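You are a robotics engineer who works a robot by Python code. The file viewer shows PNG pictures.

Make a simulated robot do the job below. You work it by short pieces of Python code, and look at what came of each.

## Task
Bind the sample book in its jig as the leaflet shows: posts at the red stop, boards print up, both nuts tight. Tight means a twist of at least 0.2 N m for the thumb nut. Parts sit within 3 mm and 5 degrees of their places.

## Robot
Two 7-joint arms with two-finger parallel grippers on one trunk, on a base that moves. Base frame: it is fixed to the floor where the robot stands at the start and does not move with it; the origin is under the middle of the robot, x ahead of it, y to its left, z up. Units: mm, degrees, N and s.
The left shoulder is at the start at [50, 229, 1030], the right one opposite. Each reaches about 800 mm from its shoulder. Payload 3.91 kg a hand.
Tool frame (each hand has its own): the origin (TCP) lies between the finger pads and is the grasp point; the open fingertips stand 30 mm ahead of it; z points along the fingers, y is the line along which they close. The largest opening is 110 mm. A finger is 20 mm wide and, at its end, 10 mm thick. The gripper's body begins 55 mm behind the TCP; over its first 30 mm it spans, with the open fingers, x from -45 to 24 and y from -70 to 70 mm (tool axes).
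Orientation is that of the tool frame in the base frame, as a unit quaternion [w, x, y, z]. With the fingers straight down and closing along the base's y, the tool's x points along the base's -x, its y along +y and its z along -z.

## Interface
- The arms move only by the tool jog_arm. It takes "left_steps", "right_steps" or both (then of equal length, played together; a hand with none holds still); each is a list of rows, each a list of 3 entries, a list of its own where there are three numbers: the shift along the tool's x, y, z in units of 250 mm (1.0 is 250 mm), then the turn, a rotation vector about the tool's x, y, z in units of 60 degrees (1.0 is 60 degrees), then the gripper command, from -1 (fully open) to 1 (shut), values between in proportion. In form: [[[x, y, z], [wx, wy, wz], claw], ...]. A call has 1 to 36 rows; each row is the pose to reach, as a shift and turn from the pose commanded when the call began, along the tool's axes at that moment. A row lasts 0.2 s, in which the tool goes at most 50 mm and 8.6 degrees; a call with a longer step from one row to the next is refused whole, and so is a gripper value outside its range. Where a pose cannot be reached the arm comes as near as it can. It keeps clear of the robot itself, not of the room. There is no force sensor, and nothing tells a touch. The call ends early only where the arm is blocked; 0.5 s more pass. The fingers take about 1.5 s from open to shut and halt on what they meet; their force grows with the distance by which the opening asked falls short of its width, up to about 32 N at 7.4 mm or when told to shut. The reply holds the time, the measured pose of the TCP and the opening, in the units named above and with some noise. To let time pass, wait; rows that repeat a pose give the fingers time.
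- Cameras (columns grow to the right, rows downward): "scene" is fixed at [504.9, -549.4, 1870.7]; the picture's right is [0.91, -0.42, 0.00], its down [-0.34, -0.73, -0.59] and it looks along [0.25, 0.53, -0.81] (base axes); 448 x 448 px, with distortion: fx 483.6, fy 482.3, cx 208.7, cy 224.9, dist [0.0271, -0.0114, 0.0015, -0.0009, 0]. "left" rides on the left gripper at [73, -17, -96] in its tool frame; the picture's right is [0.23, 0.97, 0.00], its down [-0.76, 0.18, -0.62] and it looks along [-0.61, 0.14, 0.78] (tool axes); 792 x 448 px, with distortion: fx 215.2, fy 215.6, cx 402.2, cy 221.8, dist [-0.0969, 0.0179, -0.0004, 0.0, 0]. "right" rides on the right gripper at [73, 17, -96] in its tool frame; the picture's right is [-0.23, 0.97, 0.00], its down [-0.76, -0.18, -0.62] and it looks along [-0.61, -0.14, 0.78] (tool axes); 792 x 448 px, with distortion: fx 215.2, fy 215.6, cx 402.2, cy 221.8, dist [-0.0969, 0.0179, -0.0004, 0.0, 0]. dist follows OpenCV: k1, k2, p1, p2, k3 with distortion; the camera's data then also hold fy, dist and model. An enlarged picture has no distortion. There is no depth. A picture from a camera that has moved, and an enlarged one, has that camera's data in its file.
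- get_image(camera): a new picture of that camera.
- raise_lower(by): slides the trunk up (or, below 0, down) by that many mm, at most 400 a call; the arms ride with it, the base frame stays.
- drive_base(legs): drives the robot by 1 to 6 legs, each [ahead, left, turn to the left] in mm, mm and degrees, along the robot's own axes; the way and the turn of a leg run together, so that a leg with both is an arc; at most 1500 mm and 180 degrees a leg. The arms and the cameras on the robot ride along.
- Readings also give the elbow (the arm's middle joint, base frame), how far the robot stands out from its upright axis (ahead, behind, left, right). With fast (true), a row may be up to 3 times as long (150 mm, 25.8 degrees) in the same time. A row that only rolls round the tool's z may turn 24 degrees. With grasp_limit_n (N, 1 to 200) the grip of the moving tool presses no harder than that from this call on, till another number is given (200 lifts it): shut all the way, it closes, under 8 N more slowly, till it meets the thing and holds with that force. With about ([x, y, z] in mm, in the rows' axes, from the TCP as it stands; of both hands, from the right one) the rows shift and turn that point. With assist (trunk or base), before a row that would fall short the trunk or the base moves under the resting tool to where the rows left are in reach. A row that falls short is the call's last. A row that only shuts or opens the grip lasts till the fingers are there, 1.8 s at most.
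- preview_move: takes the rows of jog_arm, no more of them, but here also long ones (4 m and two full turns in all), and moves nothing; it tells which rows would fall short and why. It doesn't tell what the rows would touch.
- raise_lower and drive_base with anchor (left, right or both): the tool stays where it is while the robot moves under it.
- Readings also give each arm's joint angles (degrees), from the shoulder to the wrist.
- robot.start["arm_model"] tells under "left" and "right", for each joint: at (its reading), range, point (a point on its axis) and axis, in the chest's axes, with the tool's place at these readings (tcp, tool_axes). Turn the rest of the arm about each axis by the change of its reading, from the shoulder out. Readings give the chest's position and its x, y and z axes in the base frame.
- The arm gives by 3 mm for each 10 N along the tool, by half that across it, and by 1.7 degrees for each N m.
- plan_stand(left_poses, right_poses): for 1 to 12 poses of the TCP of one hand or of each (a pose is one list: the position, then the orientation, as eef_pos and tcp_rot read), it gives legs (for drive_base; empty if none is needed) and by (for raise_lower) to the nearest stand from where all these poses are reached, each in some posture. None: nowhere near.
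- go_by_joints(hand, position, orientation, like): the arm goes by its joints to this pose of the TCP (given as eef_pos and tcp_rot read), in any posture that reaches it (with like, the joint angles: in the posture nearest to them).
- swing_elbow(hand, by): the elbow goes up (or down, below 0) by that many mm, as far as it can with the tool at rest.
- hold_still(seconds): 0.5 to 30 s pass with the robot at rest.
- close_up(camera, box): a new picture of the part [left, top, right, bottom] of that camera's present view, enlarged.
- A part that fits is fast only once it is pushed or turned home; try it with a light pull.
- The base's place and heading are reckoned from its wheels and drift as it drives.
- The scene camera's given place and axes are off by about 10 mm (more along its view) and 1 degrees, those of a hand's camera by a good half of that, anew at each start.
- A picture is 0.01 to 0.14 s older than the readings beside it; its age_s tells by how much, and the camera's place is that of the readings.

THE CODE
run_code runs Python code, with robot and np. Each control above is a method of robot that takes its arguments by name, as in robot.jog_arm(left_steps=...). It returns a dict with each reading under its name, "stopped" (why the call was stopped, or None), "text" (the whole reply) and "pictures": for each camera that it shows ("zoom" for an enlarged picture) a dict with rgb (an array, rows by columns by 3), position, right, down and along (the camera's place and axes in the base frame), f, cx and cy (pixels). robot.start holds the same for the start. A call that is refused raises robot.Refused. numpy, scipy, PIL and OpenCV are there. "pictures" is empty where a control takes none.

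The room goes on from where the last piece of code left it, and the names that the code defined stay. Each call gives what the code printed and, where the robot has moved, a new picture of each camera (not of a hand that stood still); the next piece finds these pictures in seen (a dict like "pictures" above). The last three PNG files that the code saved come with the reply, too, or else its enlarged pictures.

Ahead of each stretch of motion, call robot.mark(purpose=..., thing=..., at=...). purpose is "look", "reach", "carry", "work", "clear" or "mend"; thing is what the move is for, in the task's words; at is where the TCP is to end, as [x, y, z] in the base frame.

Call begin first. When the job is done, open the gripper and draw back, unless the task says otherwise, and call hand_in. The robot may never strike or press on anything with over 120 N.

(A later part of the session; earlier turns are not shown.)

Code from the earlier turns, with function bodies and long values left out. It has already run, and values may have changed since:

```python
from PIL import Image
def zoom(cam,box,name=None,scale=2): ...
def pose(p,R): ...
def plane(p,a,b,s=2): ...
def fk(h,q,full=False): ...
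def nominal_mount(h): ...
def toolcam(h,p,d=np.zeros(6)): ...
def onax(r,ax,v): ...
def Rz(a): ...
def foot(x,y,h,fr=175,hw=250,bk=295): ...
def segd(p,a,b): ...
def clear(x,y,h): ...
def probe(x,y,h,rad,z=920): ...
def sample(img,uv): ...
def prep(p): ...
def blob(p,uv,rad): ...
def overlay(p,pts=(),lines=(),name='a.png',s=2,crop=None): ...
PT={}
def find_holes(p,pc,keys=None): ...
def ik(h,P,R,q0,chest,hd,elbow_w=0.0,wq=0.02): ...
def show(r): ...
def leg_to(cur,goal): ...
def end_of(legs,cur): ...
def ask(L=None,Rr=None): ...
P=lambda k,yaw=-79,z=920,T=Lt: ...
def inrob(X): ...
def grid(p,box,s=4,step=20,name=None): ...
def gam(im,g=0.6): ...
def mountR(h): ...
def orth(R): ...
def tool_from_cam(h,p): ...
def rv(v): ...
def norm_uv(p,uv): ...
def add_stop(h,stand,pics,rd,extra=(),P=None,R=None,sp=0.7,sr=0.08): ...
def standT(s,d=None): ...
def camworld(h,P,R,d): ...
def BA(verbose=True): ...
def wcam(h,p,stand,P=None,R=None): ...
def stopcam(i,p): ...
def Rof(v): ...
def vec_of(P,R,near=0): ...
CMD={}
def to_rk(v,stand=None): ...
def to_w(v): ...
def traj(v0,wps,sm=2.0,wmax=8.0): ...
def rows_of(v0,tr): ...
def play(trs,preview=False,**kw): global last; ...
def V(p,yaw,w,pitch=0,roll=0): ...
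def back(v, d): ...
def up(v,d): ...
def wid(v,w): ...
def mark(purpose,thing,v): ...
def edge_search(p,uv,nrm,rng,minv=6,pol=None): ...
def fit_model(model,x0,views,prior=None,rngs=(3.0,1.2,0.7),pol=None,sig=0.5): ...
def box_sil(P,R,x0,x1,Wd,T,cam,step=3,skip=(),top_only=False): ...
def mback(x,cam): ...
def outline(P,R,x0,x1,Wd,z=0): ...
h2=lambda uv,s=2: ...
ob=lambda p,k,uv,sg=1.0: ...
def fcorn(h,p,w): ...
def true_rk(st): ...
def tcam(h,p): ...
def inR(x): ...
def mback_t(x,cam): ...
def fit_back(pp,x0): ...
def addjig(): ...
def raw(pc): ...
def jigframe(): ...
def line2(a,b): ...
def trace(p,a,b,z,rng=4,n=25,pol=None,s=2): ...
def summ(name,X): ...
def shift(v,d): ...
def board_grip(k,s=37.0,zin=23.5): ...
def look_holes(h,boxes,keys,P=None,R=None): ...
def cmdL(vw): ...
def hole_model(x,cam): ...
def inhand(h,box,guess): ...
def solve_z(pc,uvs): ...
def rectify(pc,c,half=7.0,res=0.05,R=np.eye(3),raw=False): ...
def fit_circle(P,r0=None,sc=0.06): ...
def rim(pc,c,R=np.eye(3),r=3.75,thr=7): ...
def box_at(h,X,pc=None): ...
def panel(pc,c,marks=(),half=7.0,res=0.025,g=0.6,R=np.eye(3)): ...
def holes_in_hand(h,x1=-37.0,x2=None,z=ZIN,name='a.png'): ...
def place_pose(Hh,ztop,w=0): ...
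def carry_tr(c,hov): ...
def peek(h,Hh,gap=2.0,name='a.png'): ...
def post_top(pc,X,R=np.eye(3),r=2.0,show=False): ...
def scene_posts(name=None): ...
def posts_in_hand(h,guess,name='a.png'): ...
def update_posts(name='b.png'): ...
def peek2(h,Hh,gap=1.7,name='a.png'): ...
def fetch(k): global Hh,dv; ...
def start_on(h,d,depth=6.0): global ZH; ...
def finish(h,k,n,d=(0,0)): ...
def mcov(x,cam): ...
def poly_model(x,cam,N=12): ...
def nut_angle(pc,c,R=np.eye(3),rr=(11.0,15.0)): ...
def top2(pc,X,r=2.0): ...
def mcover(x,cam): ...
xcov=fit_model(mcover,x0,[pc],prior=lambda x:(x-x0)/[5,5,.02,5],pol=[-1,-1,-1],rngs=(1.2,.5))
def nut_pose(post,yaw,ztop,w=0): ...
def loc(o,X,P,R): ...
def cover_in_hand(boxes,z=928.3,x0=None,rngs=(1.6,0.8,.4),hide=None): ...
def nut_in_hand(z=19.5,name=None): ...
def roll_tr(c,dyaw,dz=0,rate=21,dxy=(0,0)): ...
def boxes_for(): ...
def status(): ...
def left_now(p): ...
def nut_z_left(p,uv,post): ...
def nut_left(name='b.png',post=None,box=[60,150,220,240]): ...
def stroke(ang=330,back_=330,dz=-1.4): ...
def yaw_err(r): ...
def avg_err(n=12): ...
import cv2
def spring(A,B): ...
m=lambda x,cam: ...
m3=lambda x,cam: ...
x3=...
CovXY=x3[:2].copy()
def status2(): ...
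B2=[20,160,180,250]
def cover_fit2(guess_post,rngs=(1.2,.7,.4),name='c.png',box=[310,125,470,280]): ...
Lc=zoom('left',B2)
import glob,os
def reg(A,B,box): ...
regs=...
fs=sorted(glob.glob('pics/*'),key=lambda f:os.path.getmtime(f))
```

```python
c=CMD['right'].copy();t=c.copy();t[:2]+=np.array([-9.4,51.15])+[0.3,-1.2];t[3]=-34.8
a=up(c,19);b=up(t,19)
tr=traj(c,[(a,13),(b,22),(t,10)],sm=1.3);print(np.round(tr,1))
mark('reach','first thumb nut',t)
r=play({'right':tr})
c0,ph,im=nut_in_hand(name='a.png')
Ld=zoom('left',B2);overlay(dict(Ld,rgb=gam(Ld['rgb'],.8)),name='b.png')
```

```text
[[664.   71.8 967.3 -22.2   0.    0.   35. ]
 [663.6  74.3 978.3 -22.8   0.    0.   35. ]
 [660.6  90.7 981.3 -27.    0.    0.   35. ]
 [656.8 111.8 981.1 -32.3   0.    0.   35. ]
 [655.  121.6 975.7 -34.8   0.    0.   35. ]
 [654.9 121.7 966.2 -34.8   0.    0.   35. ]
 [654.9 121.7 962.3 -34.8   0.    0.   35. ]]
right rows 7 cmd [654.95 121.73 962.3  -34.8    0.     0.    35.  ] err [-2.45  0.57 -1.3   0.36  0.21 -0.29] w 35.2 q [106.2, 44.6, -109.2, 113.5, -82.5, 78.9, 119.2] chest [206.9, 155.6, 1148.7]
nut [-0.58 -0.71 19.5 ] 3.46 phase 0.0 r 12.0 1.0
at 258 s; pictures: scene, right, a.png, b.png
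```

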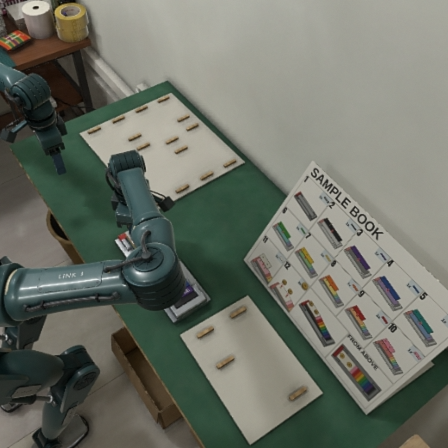

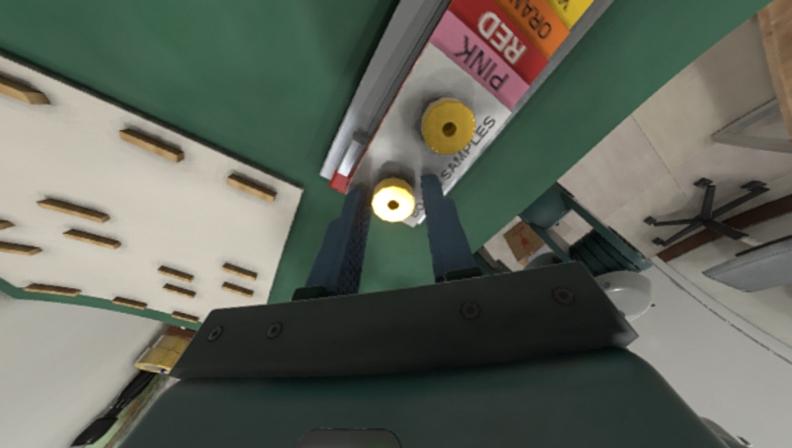

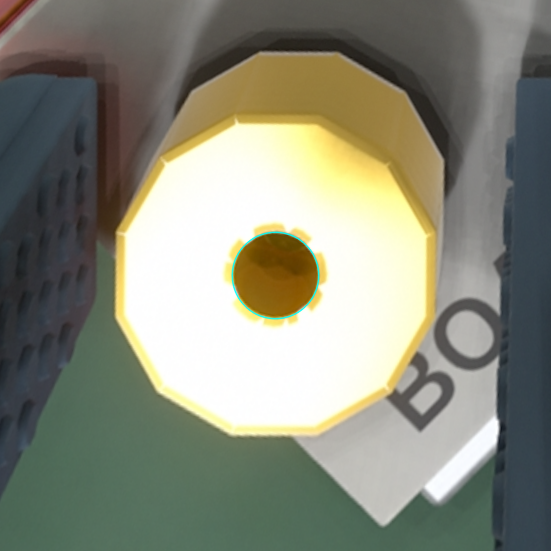

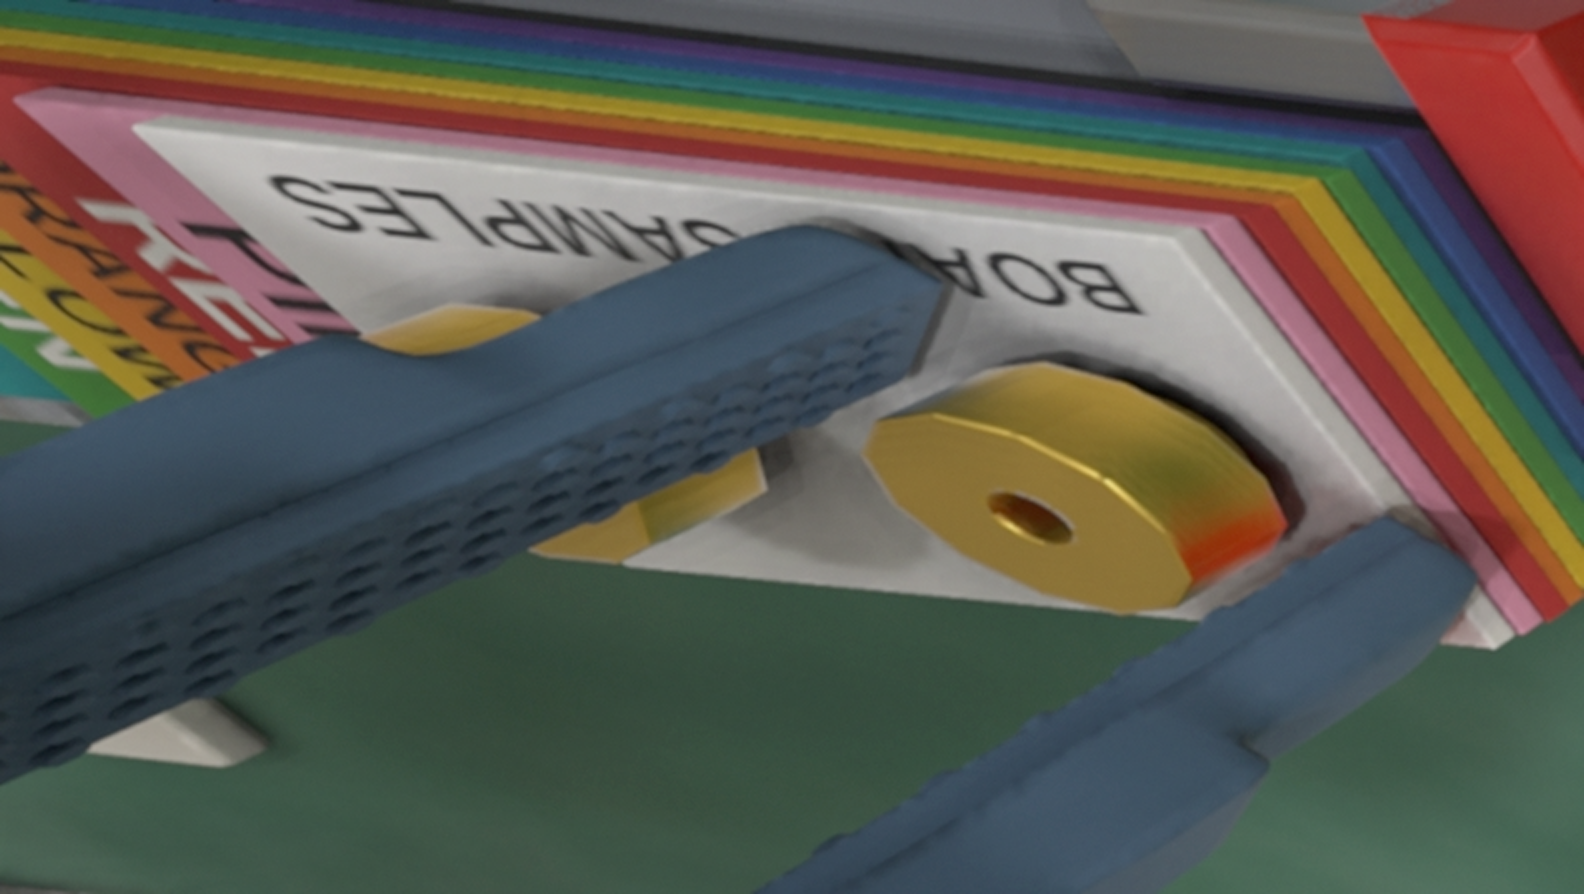

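```python
g=wid(CMD['right'],0);mark('work','first thumb nut',g)
r=play({'right':np.vstack([g,roll_tr(g,-8,0,rate=5)])},grasp_limit_n=200)
c0,ph,im=nut_in_hand(name='a.png');y1=yaw_err(r);print('yaw err',y1)
Rload=robot.get_image(camera='right')['pictures']['right']
Le=zoom('left',B2);overlay(dict(Le,rgb=gam(Le['rgb'],.8)),name='b.png')
```

```text
right rows 5 cmd [654.95 121.73 962.3  -42.8    0.     0.     0.  ] err [-0.35  0.97 -0.1   0.49  0.04 -0.11] w 24.3 q [106.3, 44.8, -109.1, 113.5, -82.3, 78.8, 126.8] chest [207.1, 155.5, 1148.7]
nut [-0.41 -0.32 19.5 ] 3.45 phase 28.5 r 12.0 0.95
yaw err 0.49474812218924313
at 260 s; pictures: scene, right, a.png, b.png
```

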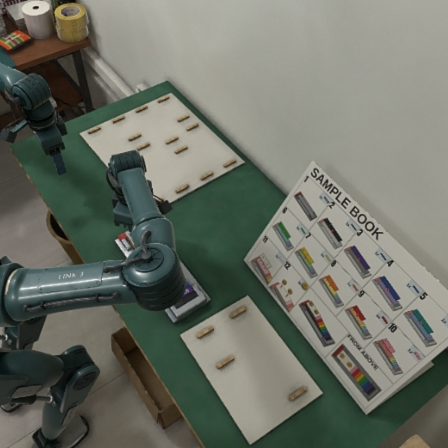

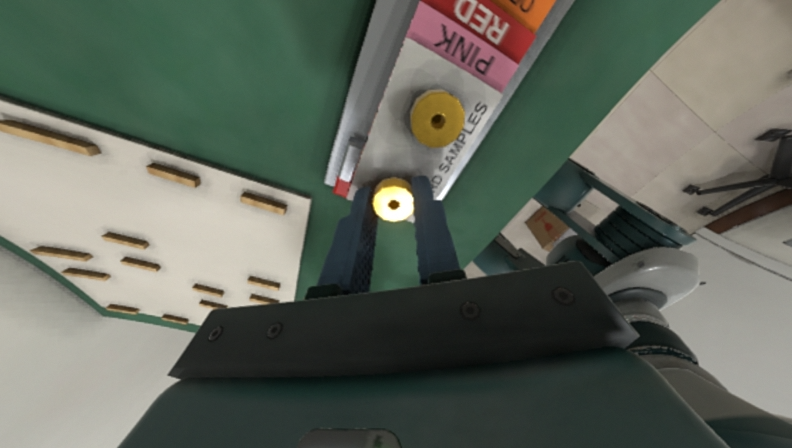

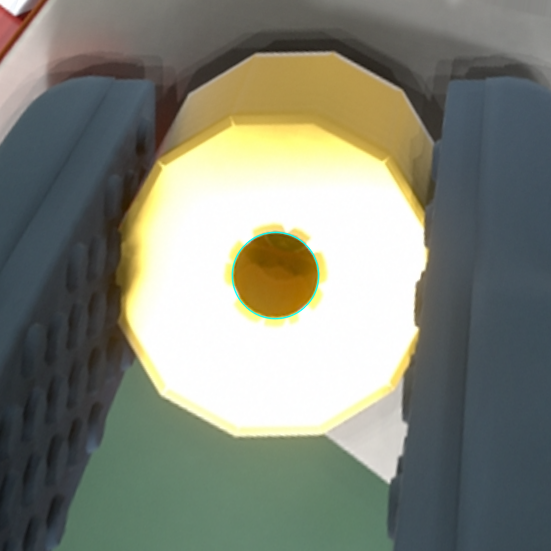

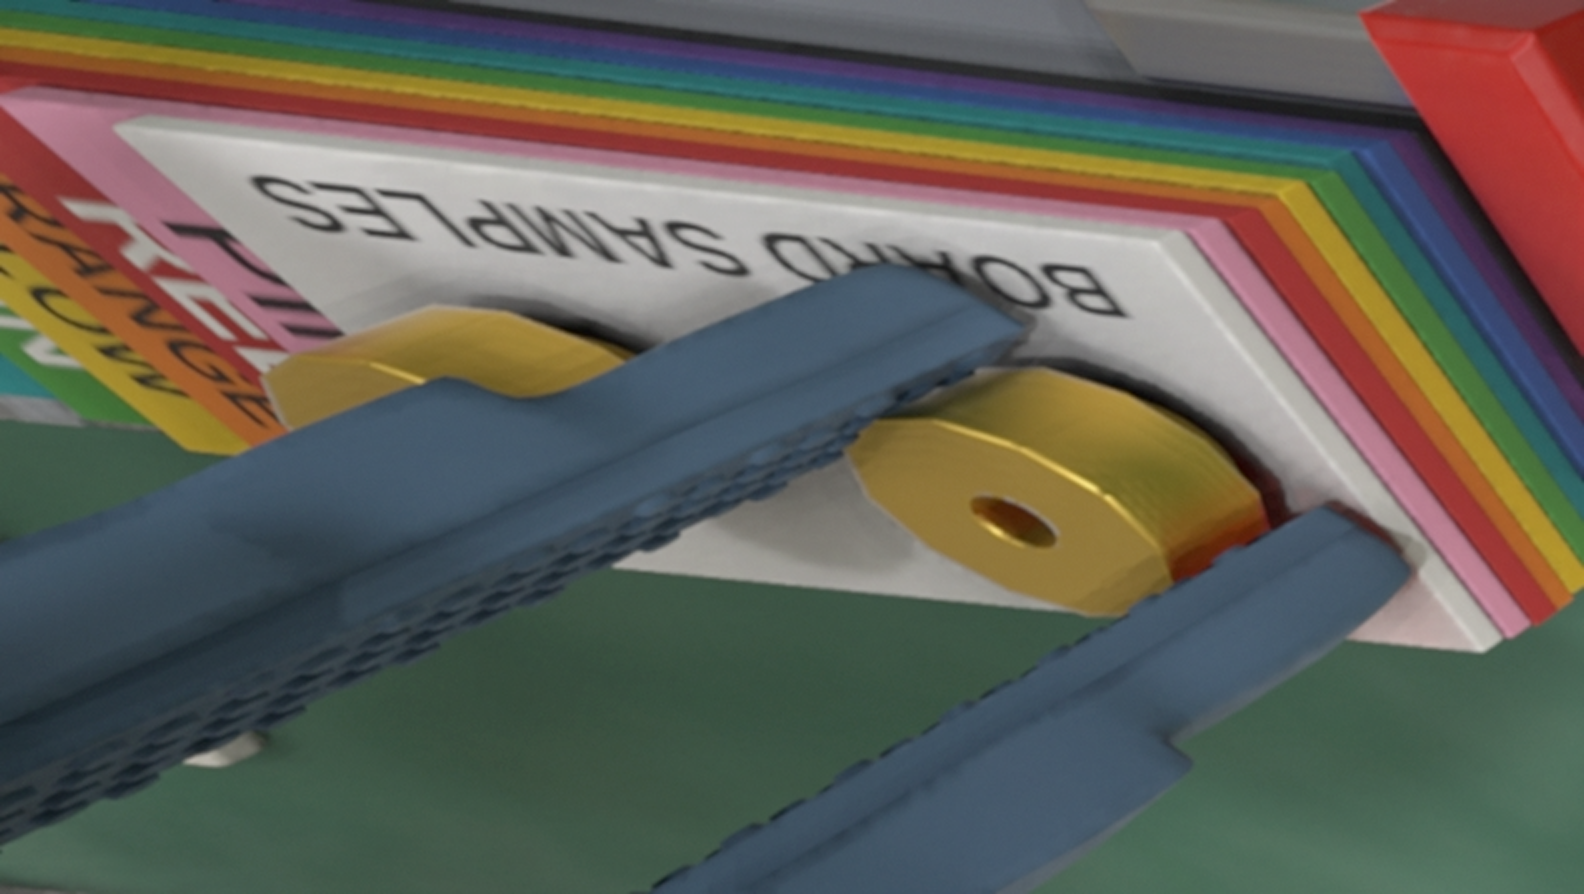

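```python
mark('work','first thumb nut',CMD['right'])
r=play({'right':roll_tr(CMD['right'],-14,0,rate=6)})
c0,ph,im=nut_in_hand(name='a.png');y1=yaw_err(r);print('yaw err',y1)
Rload=robot.get_image(camera='right')['pictures']['right']
Le=zoom('left',B2);overlay(dict(Le,rgb=gam(Le['rgb'],.8)),name='b.png')
```

```text
right rows 4 cmd [654.95 121.73 962.3  -56.8    0.     0.     0.  ] err [-0.15  0.97 -0.1   0.85  0.05 -0.1 ] w 24.4 q [106.4, 44.7, -109.9, 113.5, -82.4, 78.0, 140.5] chest [207.5, 156.0, 1151.9]
nut [-0.49 -0.34 19.5 ] 3.46 phase 27.0 r 12.0 0.95
yaw err 0.8505876480929402
at 261 s; pictures: scene, right, a.png, b.png
```

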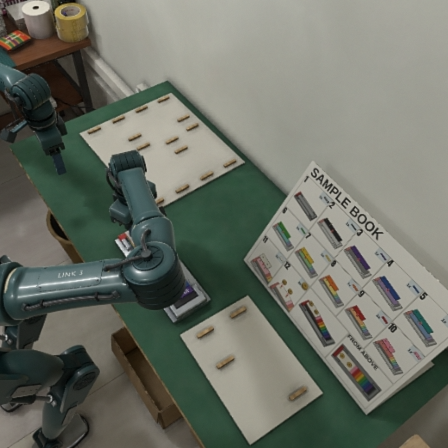

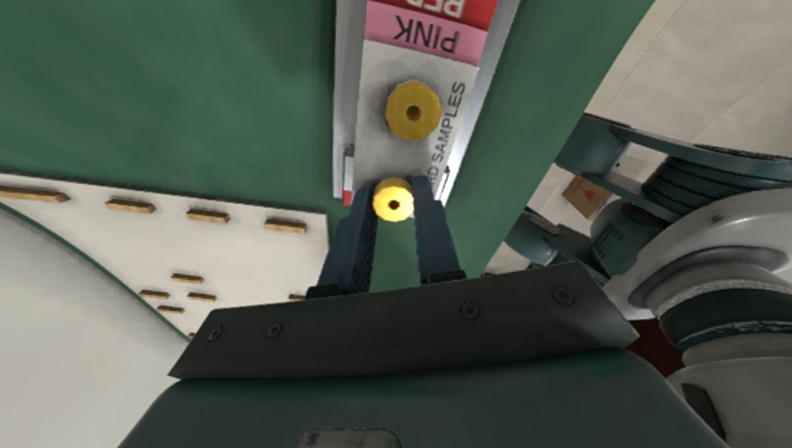

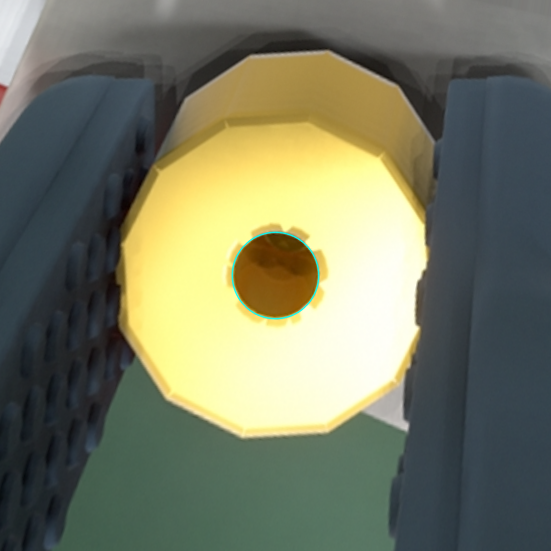

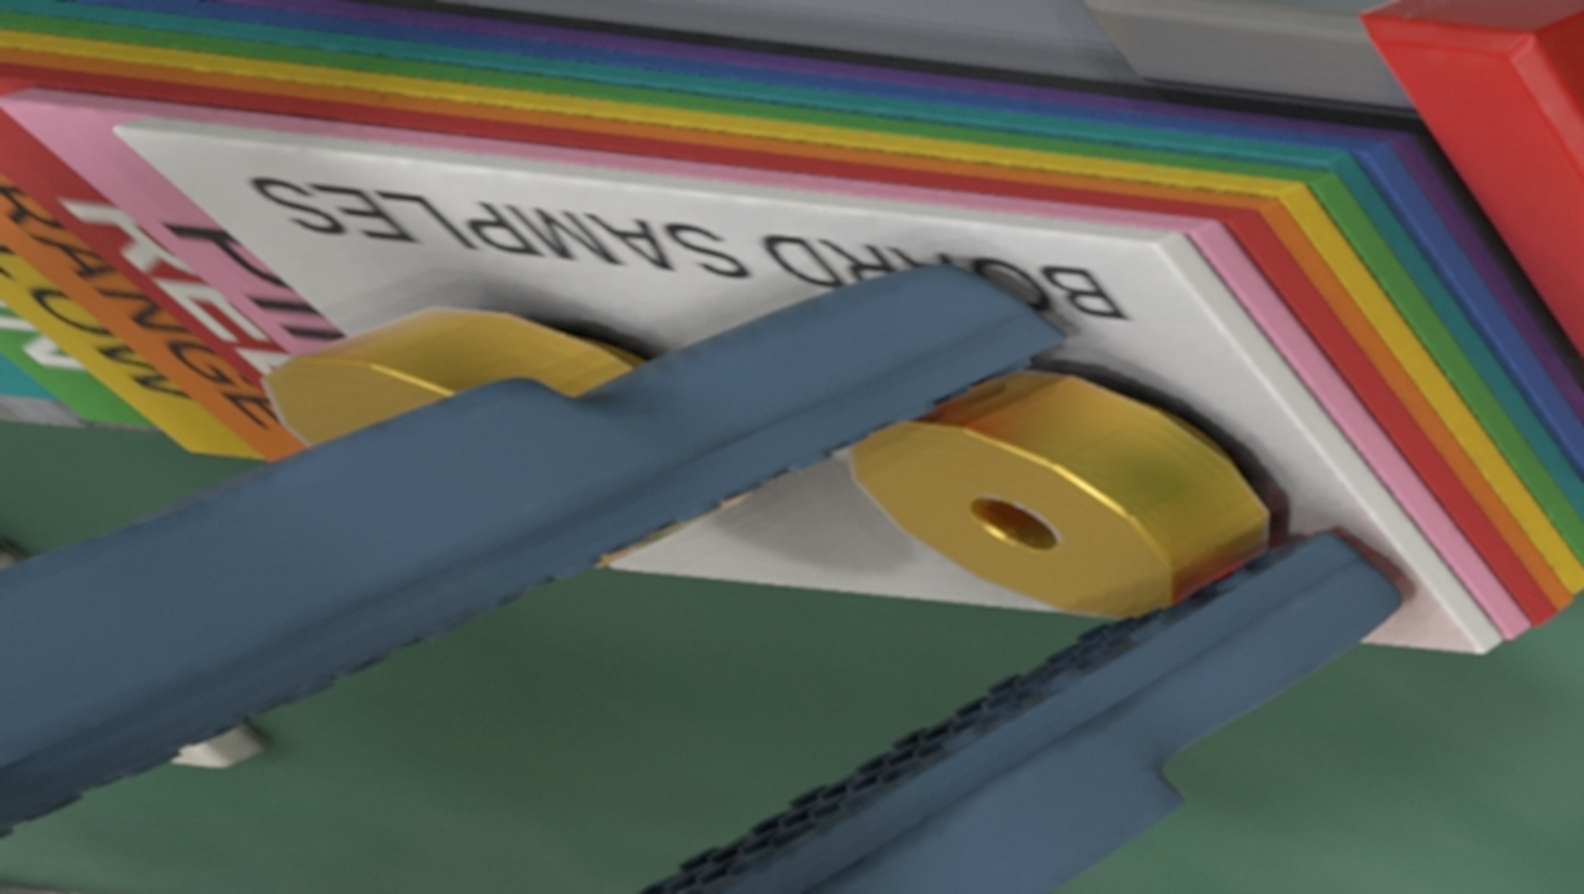

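```python
o=wid(CMD['right'],42);mark('clear','first thumb nut',o)
r=play({'right':o[None]});Rfree=robot.get_image(camera='right')['pictures']['right']
x=spring(Rload,Rfree);print('twist held at rest ~',abs(x[5])/1.7,(y1-yaw_err(r))/1.7)
c=CMD['right'].copy();a=up(c,45);e=np.array([535,-150,1050,c[3],0,0,70.])
trE=traj(c,[(a,22),(e,40)]);play({'right':trE},preview=True)
```

```text
right rows 1 cmd [654.95 121.73 962.3  -56.8    0.     0.    42.  ] err [-0.05  0.87  0.    0.34 -0.1  -0.05] w 42.2 q [106.4, 44.7, -109.9, 113.4, -82.4, 78.0, 141.0] chest [207.4, 156.0, 1151.9]
129 camera moved [-1.05 -0.02  0.8  -0.15  0.01 -0.75] rms 7.689948109336748
twist held at rest ~ 0.44189810762669296 0.3014347465840635
12 rows every row is in reach
at 262 s; pictures: scene, right
```

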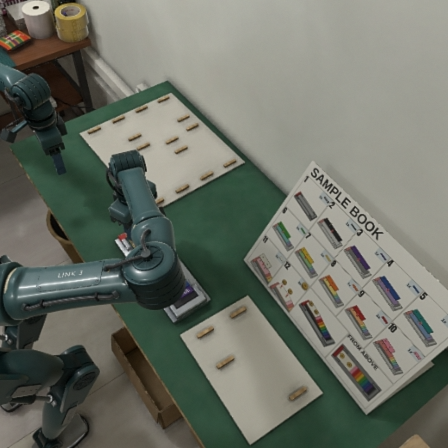

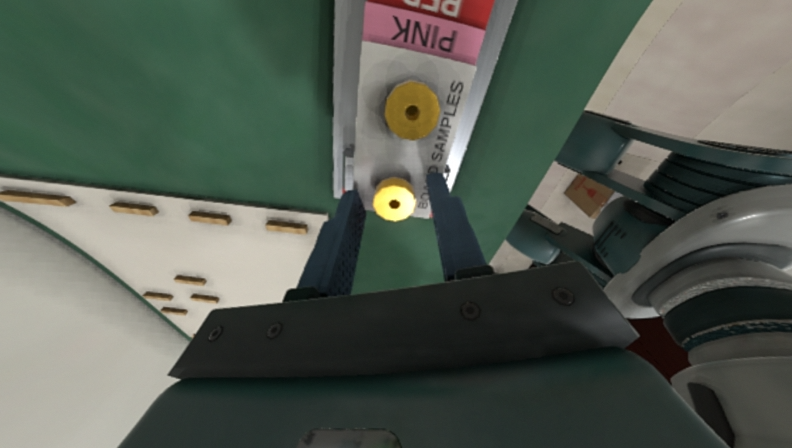

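```python
mark('clear','sample book',e)
r=play({'right':trE})
Z=zoom('scene',[105,215,220,330]);Image.fromarray(Z['rgb']).resize((1120,1120),Image.LANCZOS).save('a.png')
Z2=zoom('scene',[285,290,405,410]);Image.fromarray(Z2['rgb']).resize((1120,1120),Image.LANCZOS).save('b.png')
Lf=zoom('left',[0,130,220,254]);overlay(dict(Lf,rgb=gam(Lf['rgb'],.8)),name='c.png')
```

```text
right rows 12 cmd [ 535.  -150.  1050.   -56.8    0.     0.    70. ] err [-0.5  -1.   -0.4   0.34 -0.16  0.3 ] w 69.3 q [121.2, 109.5, -92.0, 139.5, -74.8, 115.2, 108.7] chest [205.6, 156.8, 1152.1]
at 265 s; pictures: scene, right, a.png, b.png, c.png
```

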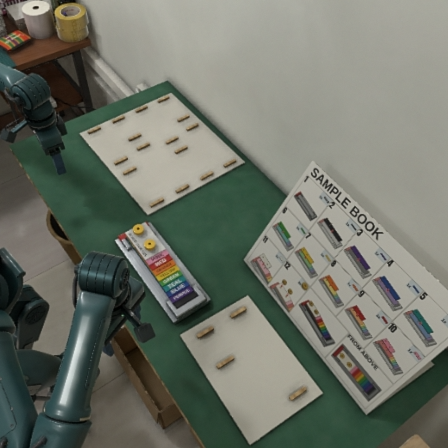

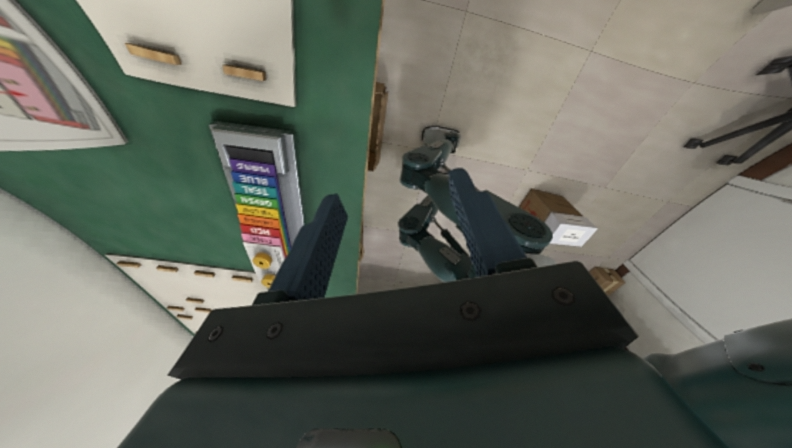

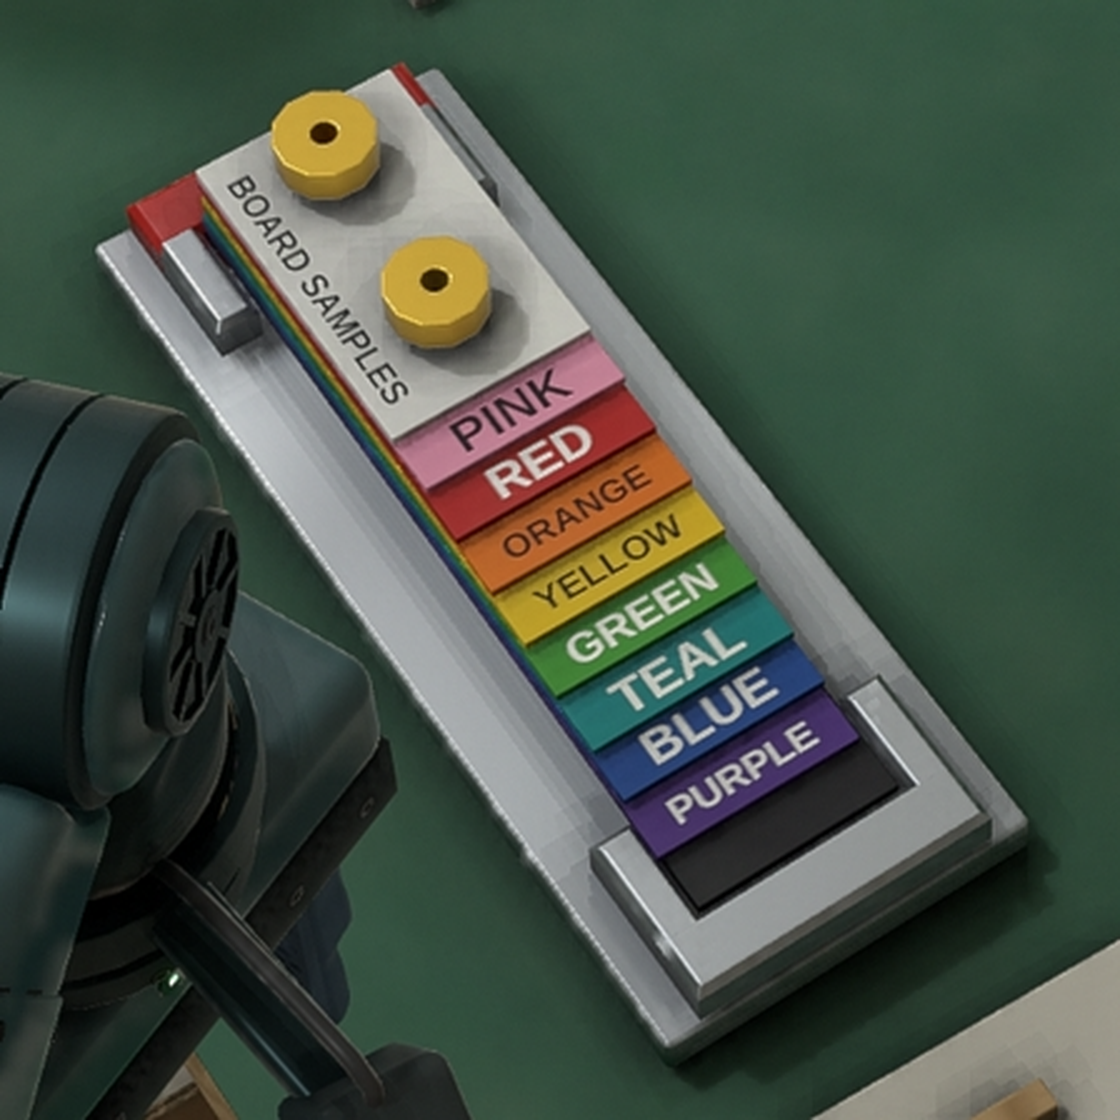

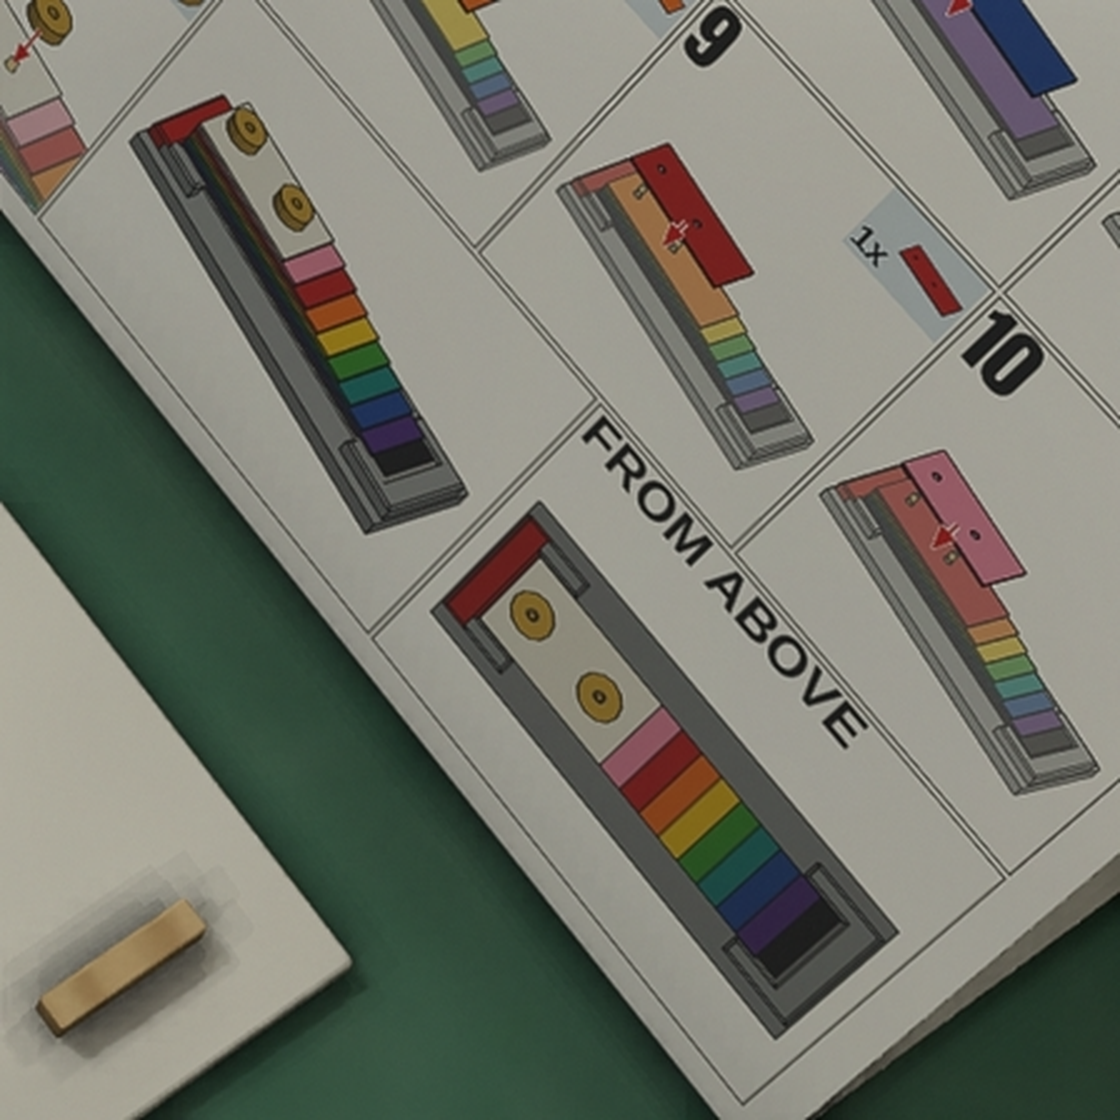

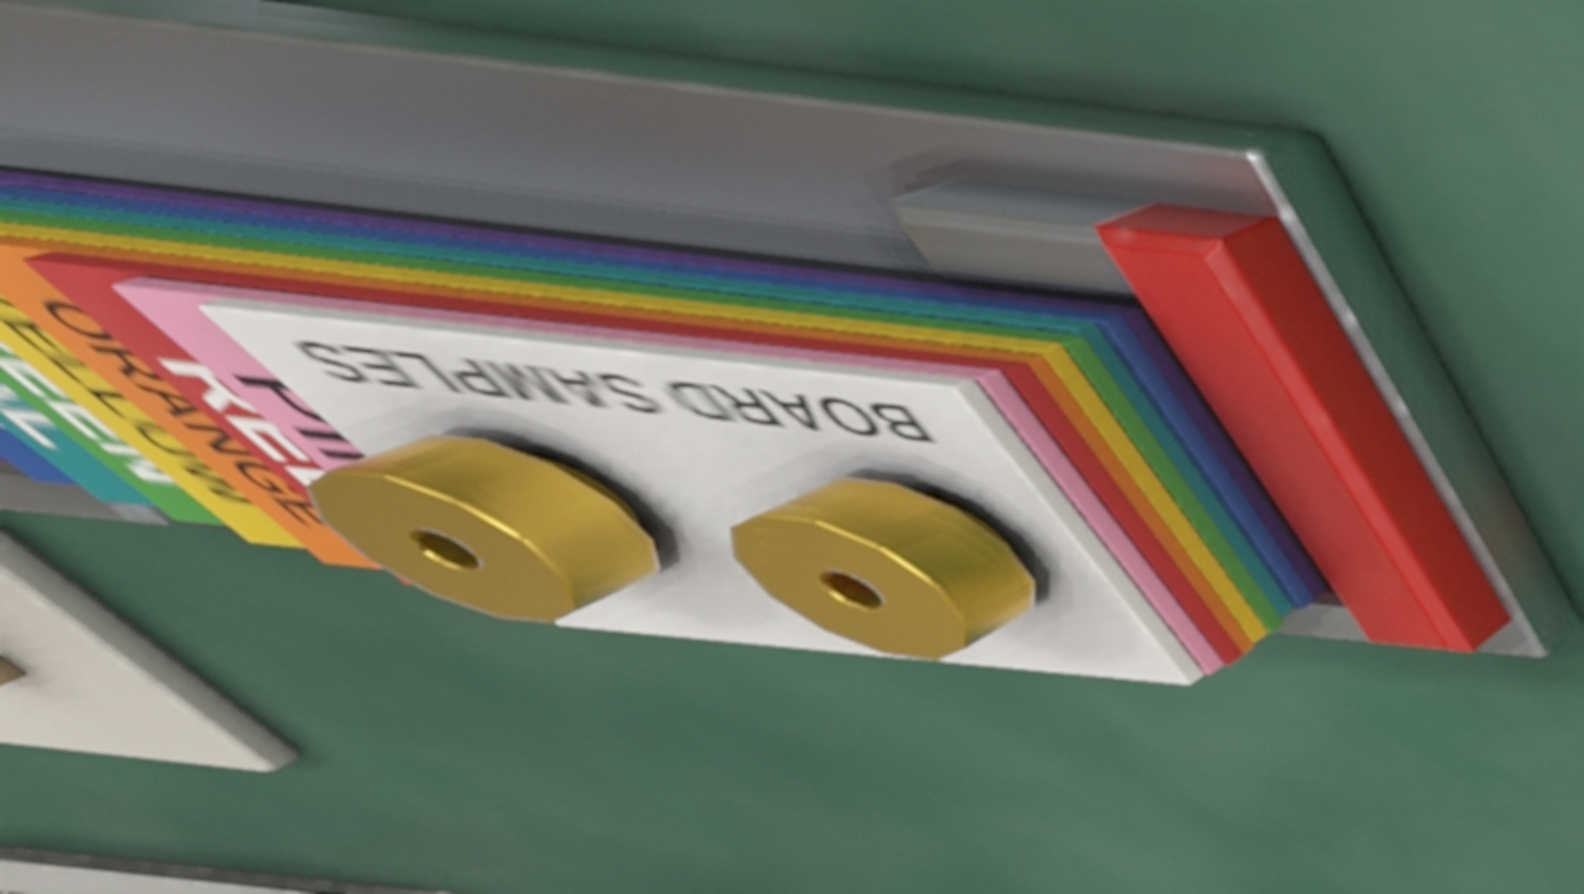

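```python
S0=robot.start['pictures']['scene']['rgb'];S1=robot.get_image(camera='scene')['pictures']['scene']['rgb']
Image.fromarray(np.hstack([S0,S1])).resize((1792,896),Image.LANCZOS).save('a.png')
pj=wcam('scene',zoom('scene',[160,275,220,335]),0)
Rj=Rof(np.r_[xcov,0,0]);ex=Rj[:,0];Rz=np.stack([ex,np.cross([0,0,1],ex),[0,0,1]],1)
cen=np.r_[CovXY,0]-ex*225+[0,0,901]
Image.fromarray(panel(pj,cen,[],half=50,res=0.1,g=0.6,R=Rz)).save('b.png')
pcs=wcam('scene',zoom('scene',[108,205,183,280]),0);pcs2=dict(pcs);pcs2['mask']=lambda X,q:np.linalg.norm(q-np.array([181,147]),axis=1)>42
x4=fit_model(m3,np.r_[CovXY+[0.2,-1.0],0],[pcs2],pol=None,rngs=(1.0,.6,.4));print('cover now',x4,'before',x3)
```

```text
cover now [655.28 119.7   -0.13] before [654.99 121.72  -0.19]
at 265 s; pictures: a.png, b.png
```

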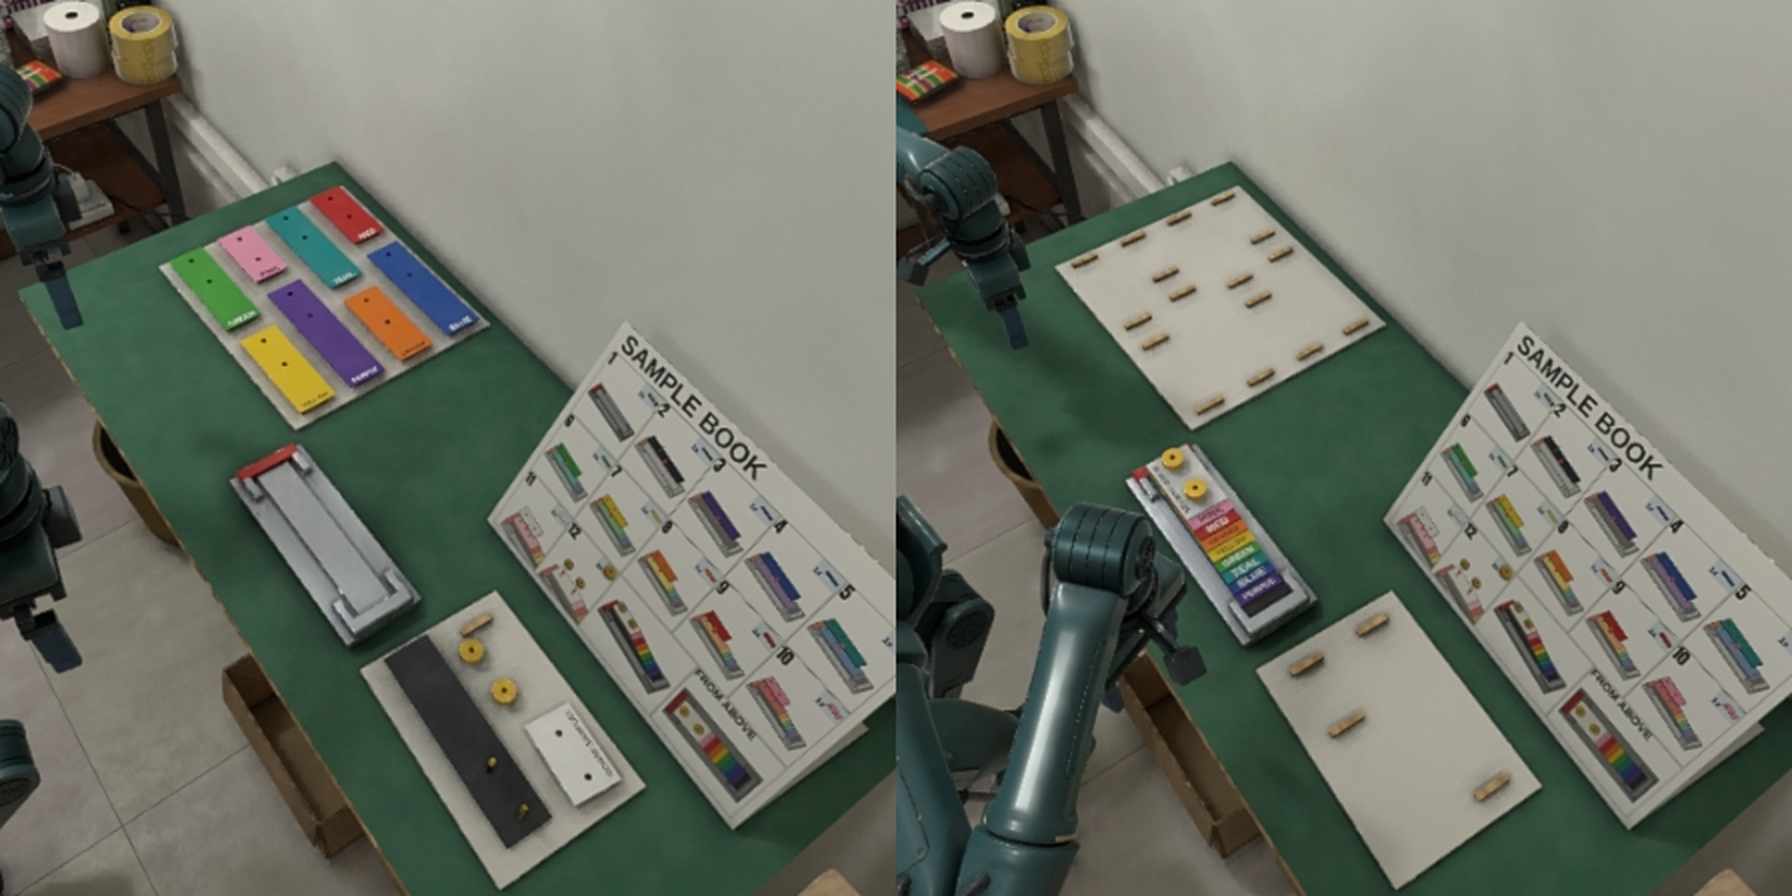

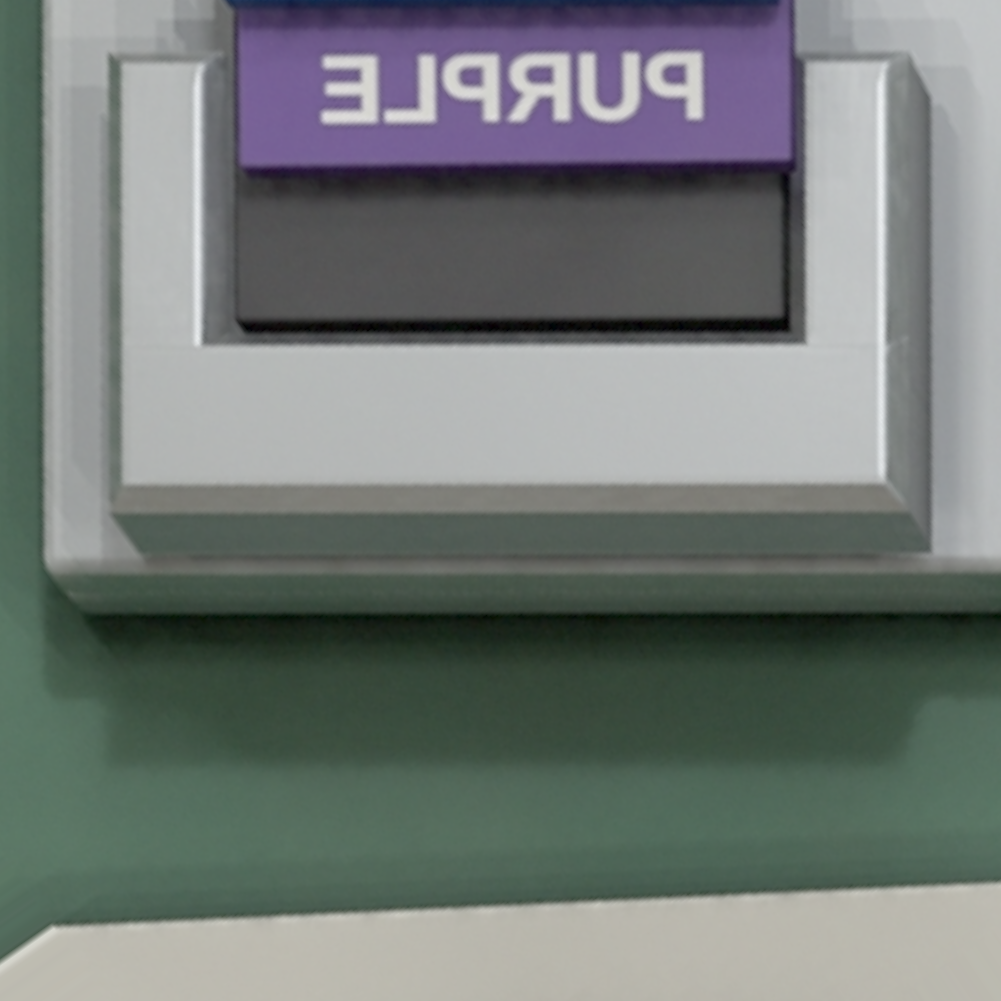

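```python
import types
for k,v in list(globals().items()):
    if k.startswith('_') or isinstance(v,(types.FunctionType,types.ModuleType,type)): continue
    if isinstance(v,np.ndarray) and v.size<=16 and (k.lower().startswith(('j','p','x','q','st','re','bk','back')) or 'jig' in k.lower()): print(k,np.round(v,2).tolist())
print({k:np.round(v,2).tolist() for k,v in PT.items()})
Rz=np.stack([ex,np.cross([0,0,1],ex),[0,0,1]],1)
pj=wcam('scene',zoom('scene',[110,218,150,258],name='a.png'),0)
Z=zoom('right',[215,225,305,300],name='b.png')
```

```text
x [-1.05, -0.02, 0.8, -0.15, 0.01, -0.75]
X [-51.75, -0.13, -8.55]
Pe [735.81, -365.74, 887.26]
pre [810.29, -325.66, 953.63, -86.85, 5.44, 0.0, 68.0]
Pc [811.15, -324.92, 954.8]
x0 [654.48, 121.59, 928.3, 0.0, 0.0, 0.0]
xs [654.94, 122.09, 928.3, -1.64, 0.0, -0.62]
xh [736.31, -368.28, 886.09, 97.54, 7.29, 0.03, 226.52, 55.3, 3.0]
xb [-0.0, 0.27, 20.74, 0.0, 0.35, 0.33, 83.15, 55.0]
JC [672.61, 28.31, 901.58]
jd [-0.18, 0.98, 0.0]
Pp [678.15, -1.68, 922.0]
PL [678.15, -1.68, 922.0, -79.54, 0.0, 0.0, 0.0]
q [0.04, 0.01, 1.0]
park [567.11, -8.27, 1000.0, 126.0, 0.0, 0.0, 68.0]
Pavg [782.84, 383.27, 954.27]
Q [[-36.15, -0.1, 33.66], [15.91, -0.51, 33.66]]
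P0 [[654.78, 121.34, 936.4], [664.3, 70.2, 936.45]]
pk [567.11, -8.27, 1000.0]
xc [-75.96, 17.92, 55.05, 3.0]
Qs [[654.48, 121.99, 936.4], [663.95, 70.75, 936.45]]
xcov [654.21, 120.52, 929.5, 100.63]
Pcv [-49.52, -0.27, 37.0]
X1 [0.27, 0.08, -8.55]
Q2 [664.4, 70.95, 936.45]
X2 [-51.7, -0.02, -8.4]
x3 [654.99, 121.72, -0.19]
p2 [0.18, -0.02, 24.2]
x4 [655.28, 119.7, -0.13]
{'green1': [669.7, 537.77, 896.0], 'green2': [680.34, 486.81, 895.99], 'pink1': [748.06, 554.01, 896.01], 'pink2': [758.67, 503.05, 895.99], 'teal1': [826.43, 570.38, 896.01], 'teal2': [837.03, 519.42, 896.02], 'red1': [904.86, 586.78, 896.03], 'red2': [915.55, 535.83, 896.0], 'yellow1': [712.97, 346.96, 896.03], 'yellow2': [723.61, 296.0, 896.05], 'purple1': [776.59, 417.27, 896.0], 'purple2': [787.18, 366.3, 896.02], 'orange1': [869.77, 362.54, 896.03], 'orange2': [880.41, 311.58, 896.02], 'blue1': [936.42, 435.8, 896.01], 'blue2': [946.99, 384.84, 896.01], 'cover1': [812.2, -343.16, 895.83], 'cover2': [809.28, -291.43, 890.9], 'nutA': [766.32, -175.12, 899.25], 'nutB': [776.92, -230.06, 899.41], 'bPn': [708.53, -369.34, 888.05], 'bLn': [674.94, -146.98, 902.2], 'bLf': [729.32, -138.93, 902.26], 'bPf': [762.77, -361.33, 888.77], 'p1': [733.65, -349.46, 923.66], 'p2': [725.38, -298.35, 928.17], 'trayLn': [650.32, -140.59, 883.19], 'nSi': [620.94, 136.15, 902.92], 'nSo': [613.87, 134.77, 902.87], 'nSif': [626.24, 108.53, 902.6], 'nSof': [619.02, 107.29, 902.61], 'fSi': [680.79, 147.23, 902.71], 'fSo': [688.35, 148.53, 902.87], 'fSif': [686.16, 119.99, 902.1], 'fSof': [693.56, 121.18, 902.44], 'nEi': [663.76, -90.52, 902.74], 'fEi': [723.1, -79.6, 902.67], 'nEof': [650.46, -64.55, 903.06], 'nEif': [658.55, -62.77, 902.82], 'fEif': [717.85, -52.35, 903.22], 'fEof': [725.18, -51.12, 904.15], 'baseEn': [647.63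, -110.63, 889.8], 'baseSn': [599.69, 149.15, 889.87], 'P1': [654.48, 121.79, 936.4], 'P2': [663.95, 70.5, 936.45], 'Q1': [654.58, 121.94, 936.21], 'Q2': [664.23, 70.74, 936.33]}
at 265 s; pictures: a.png, b.png
```

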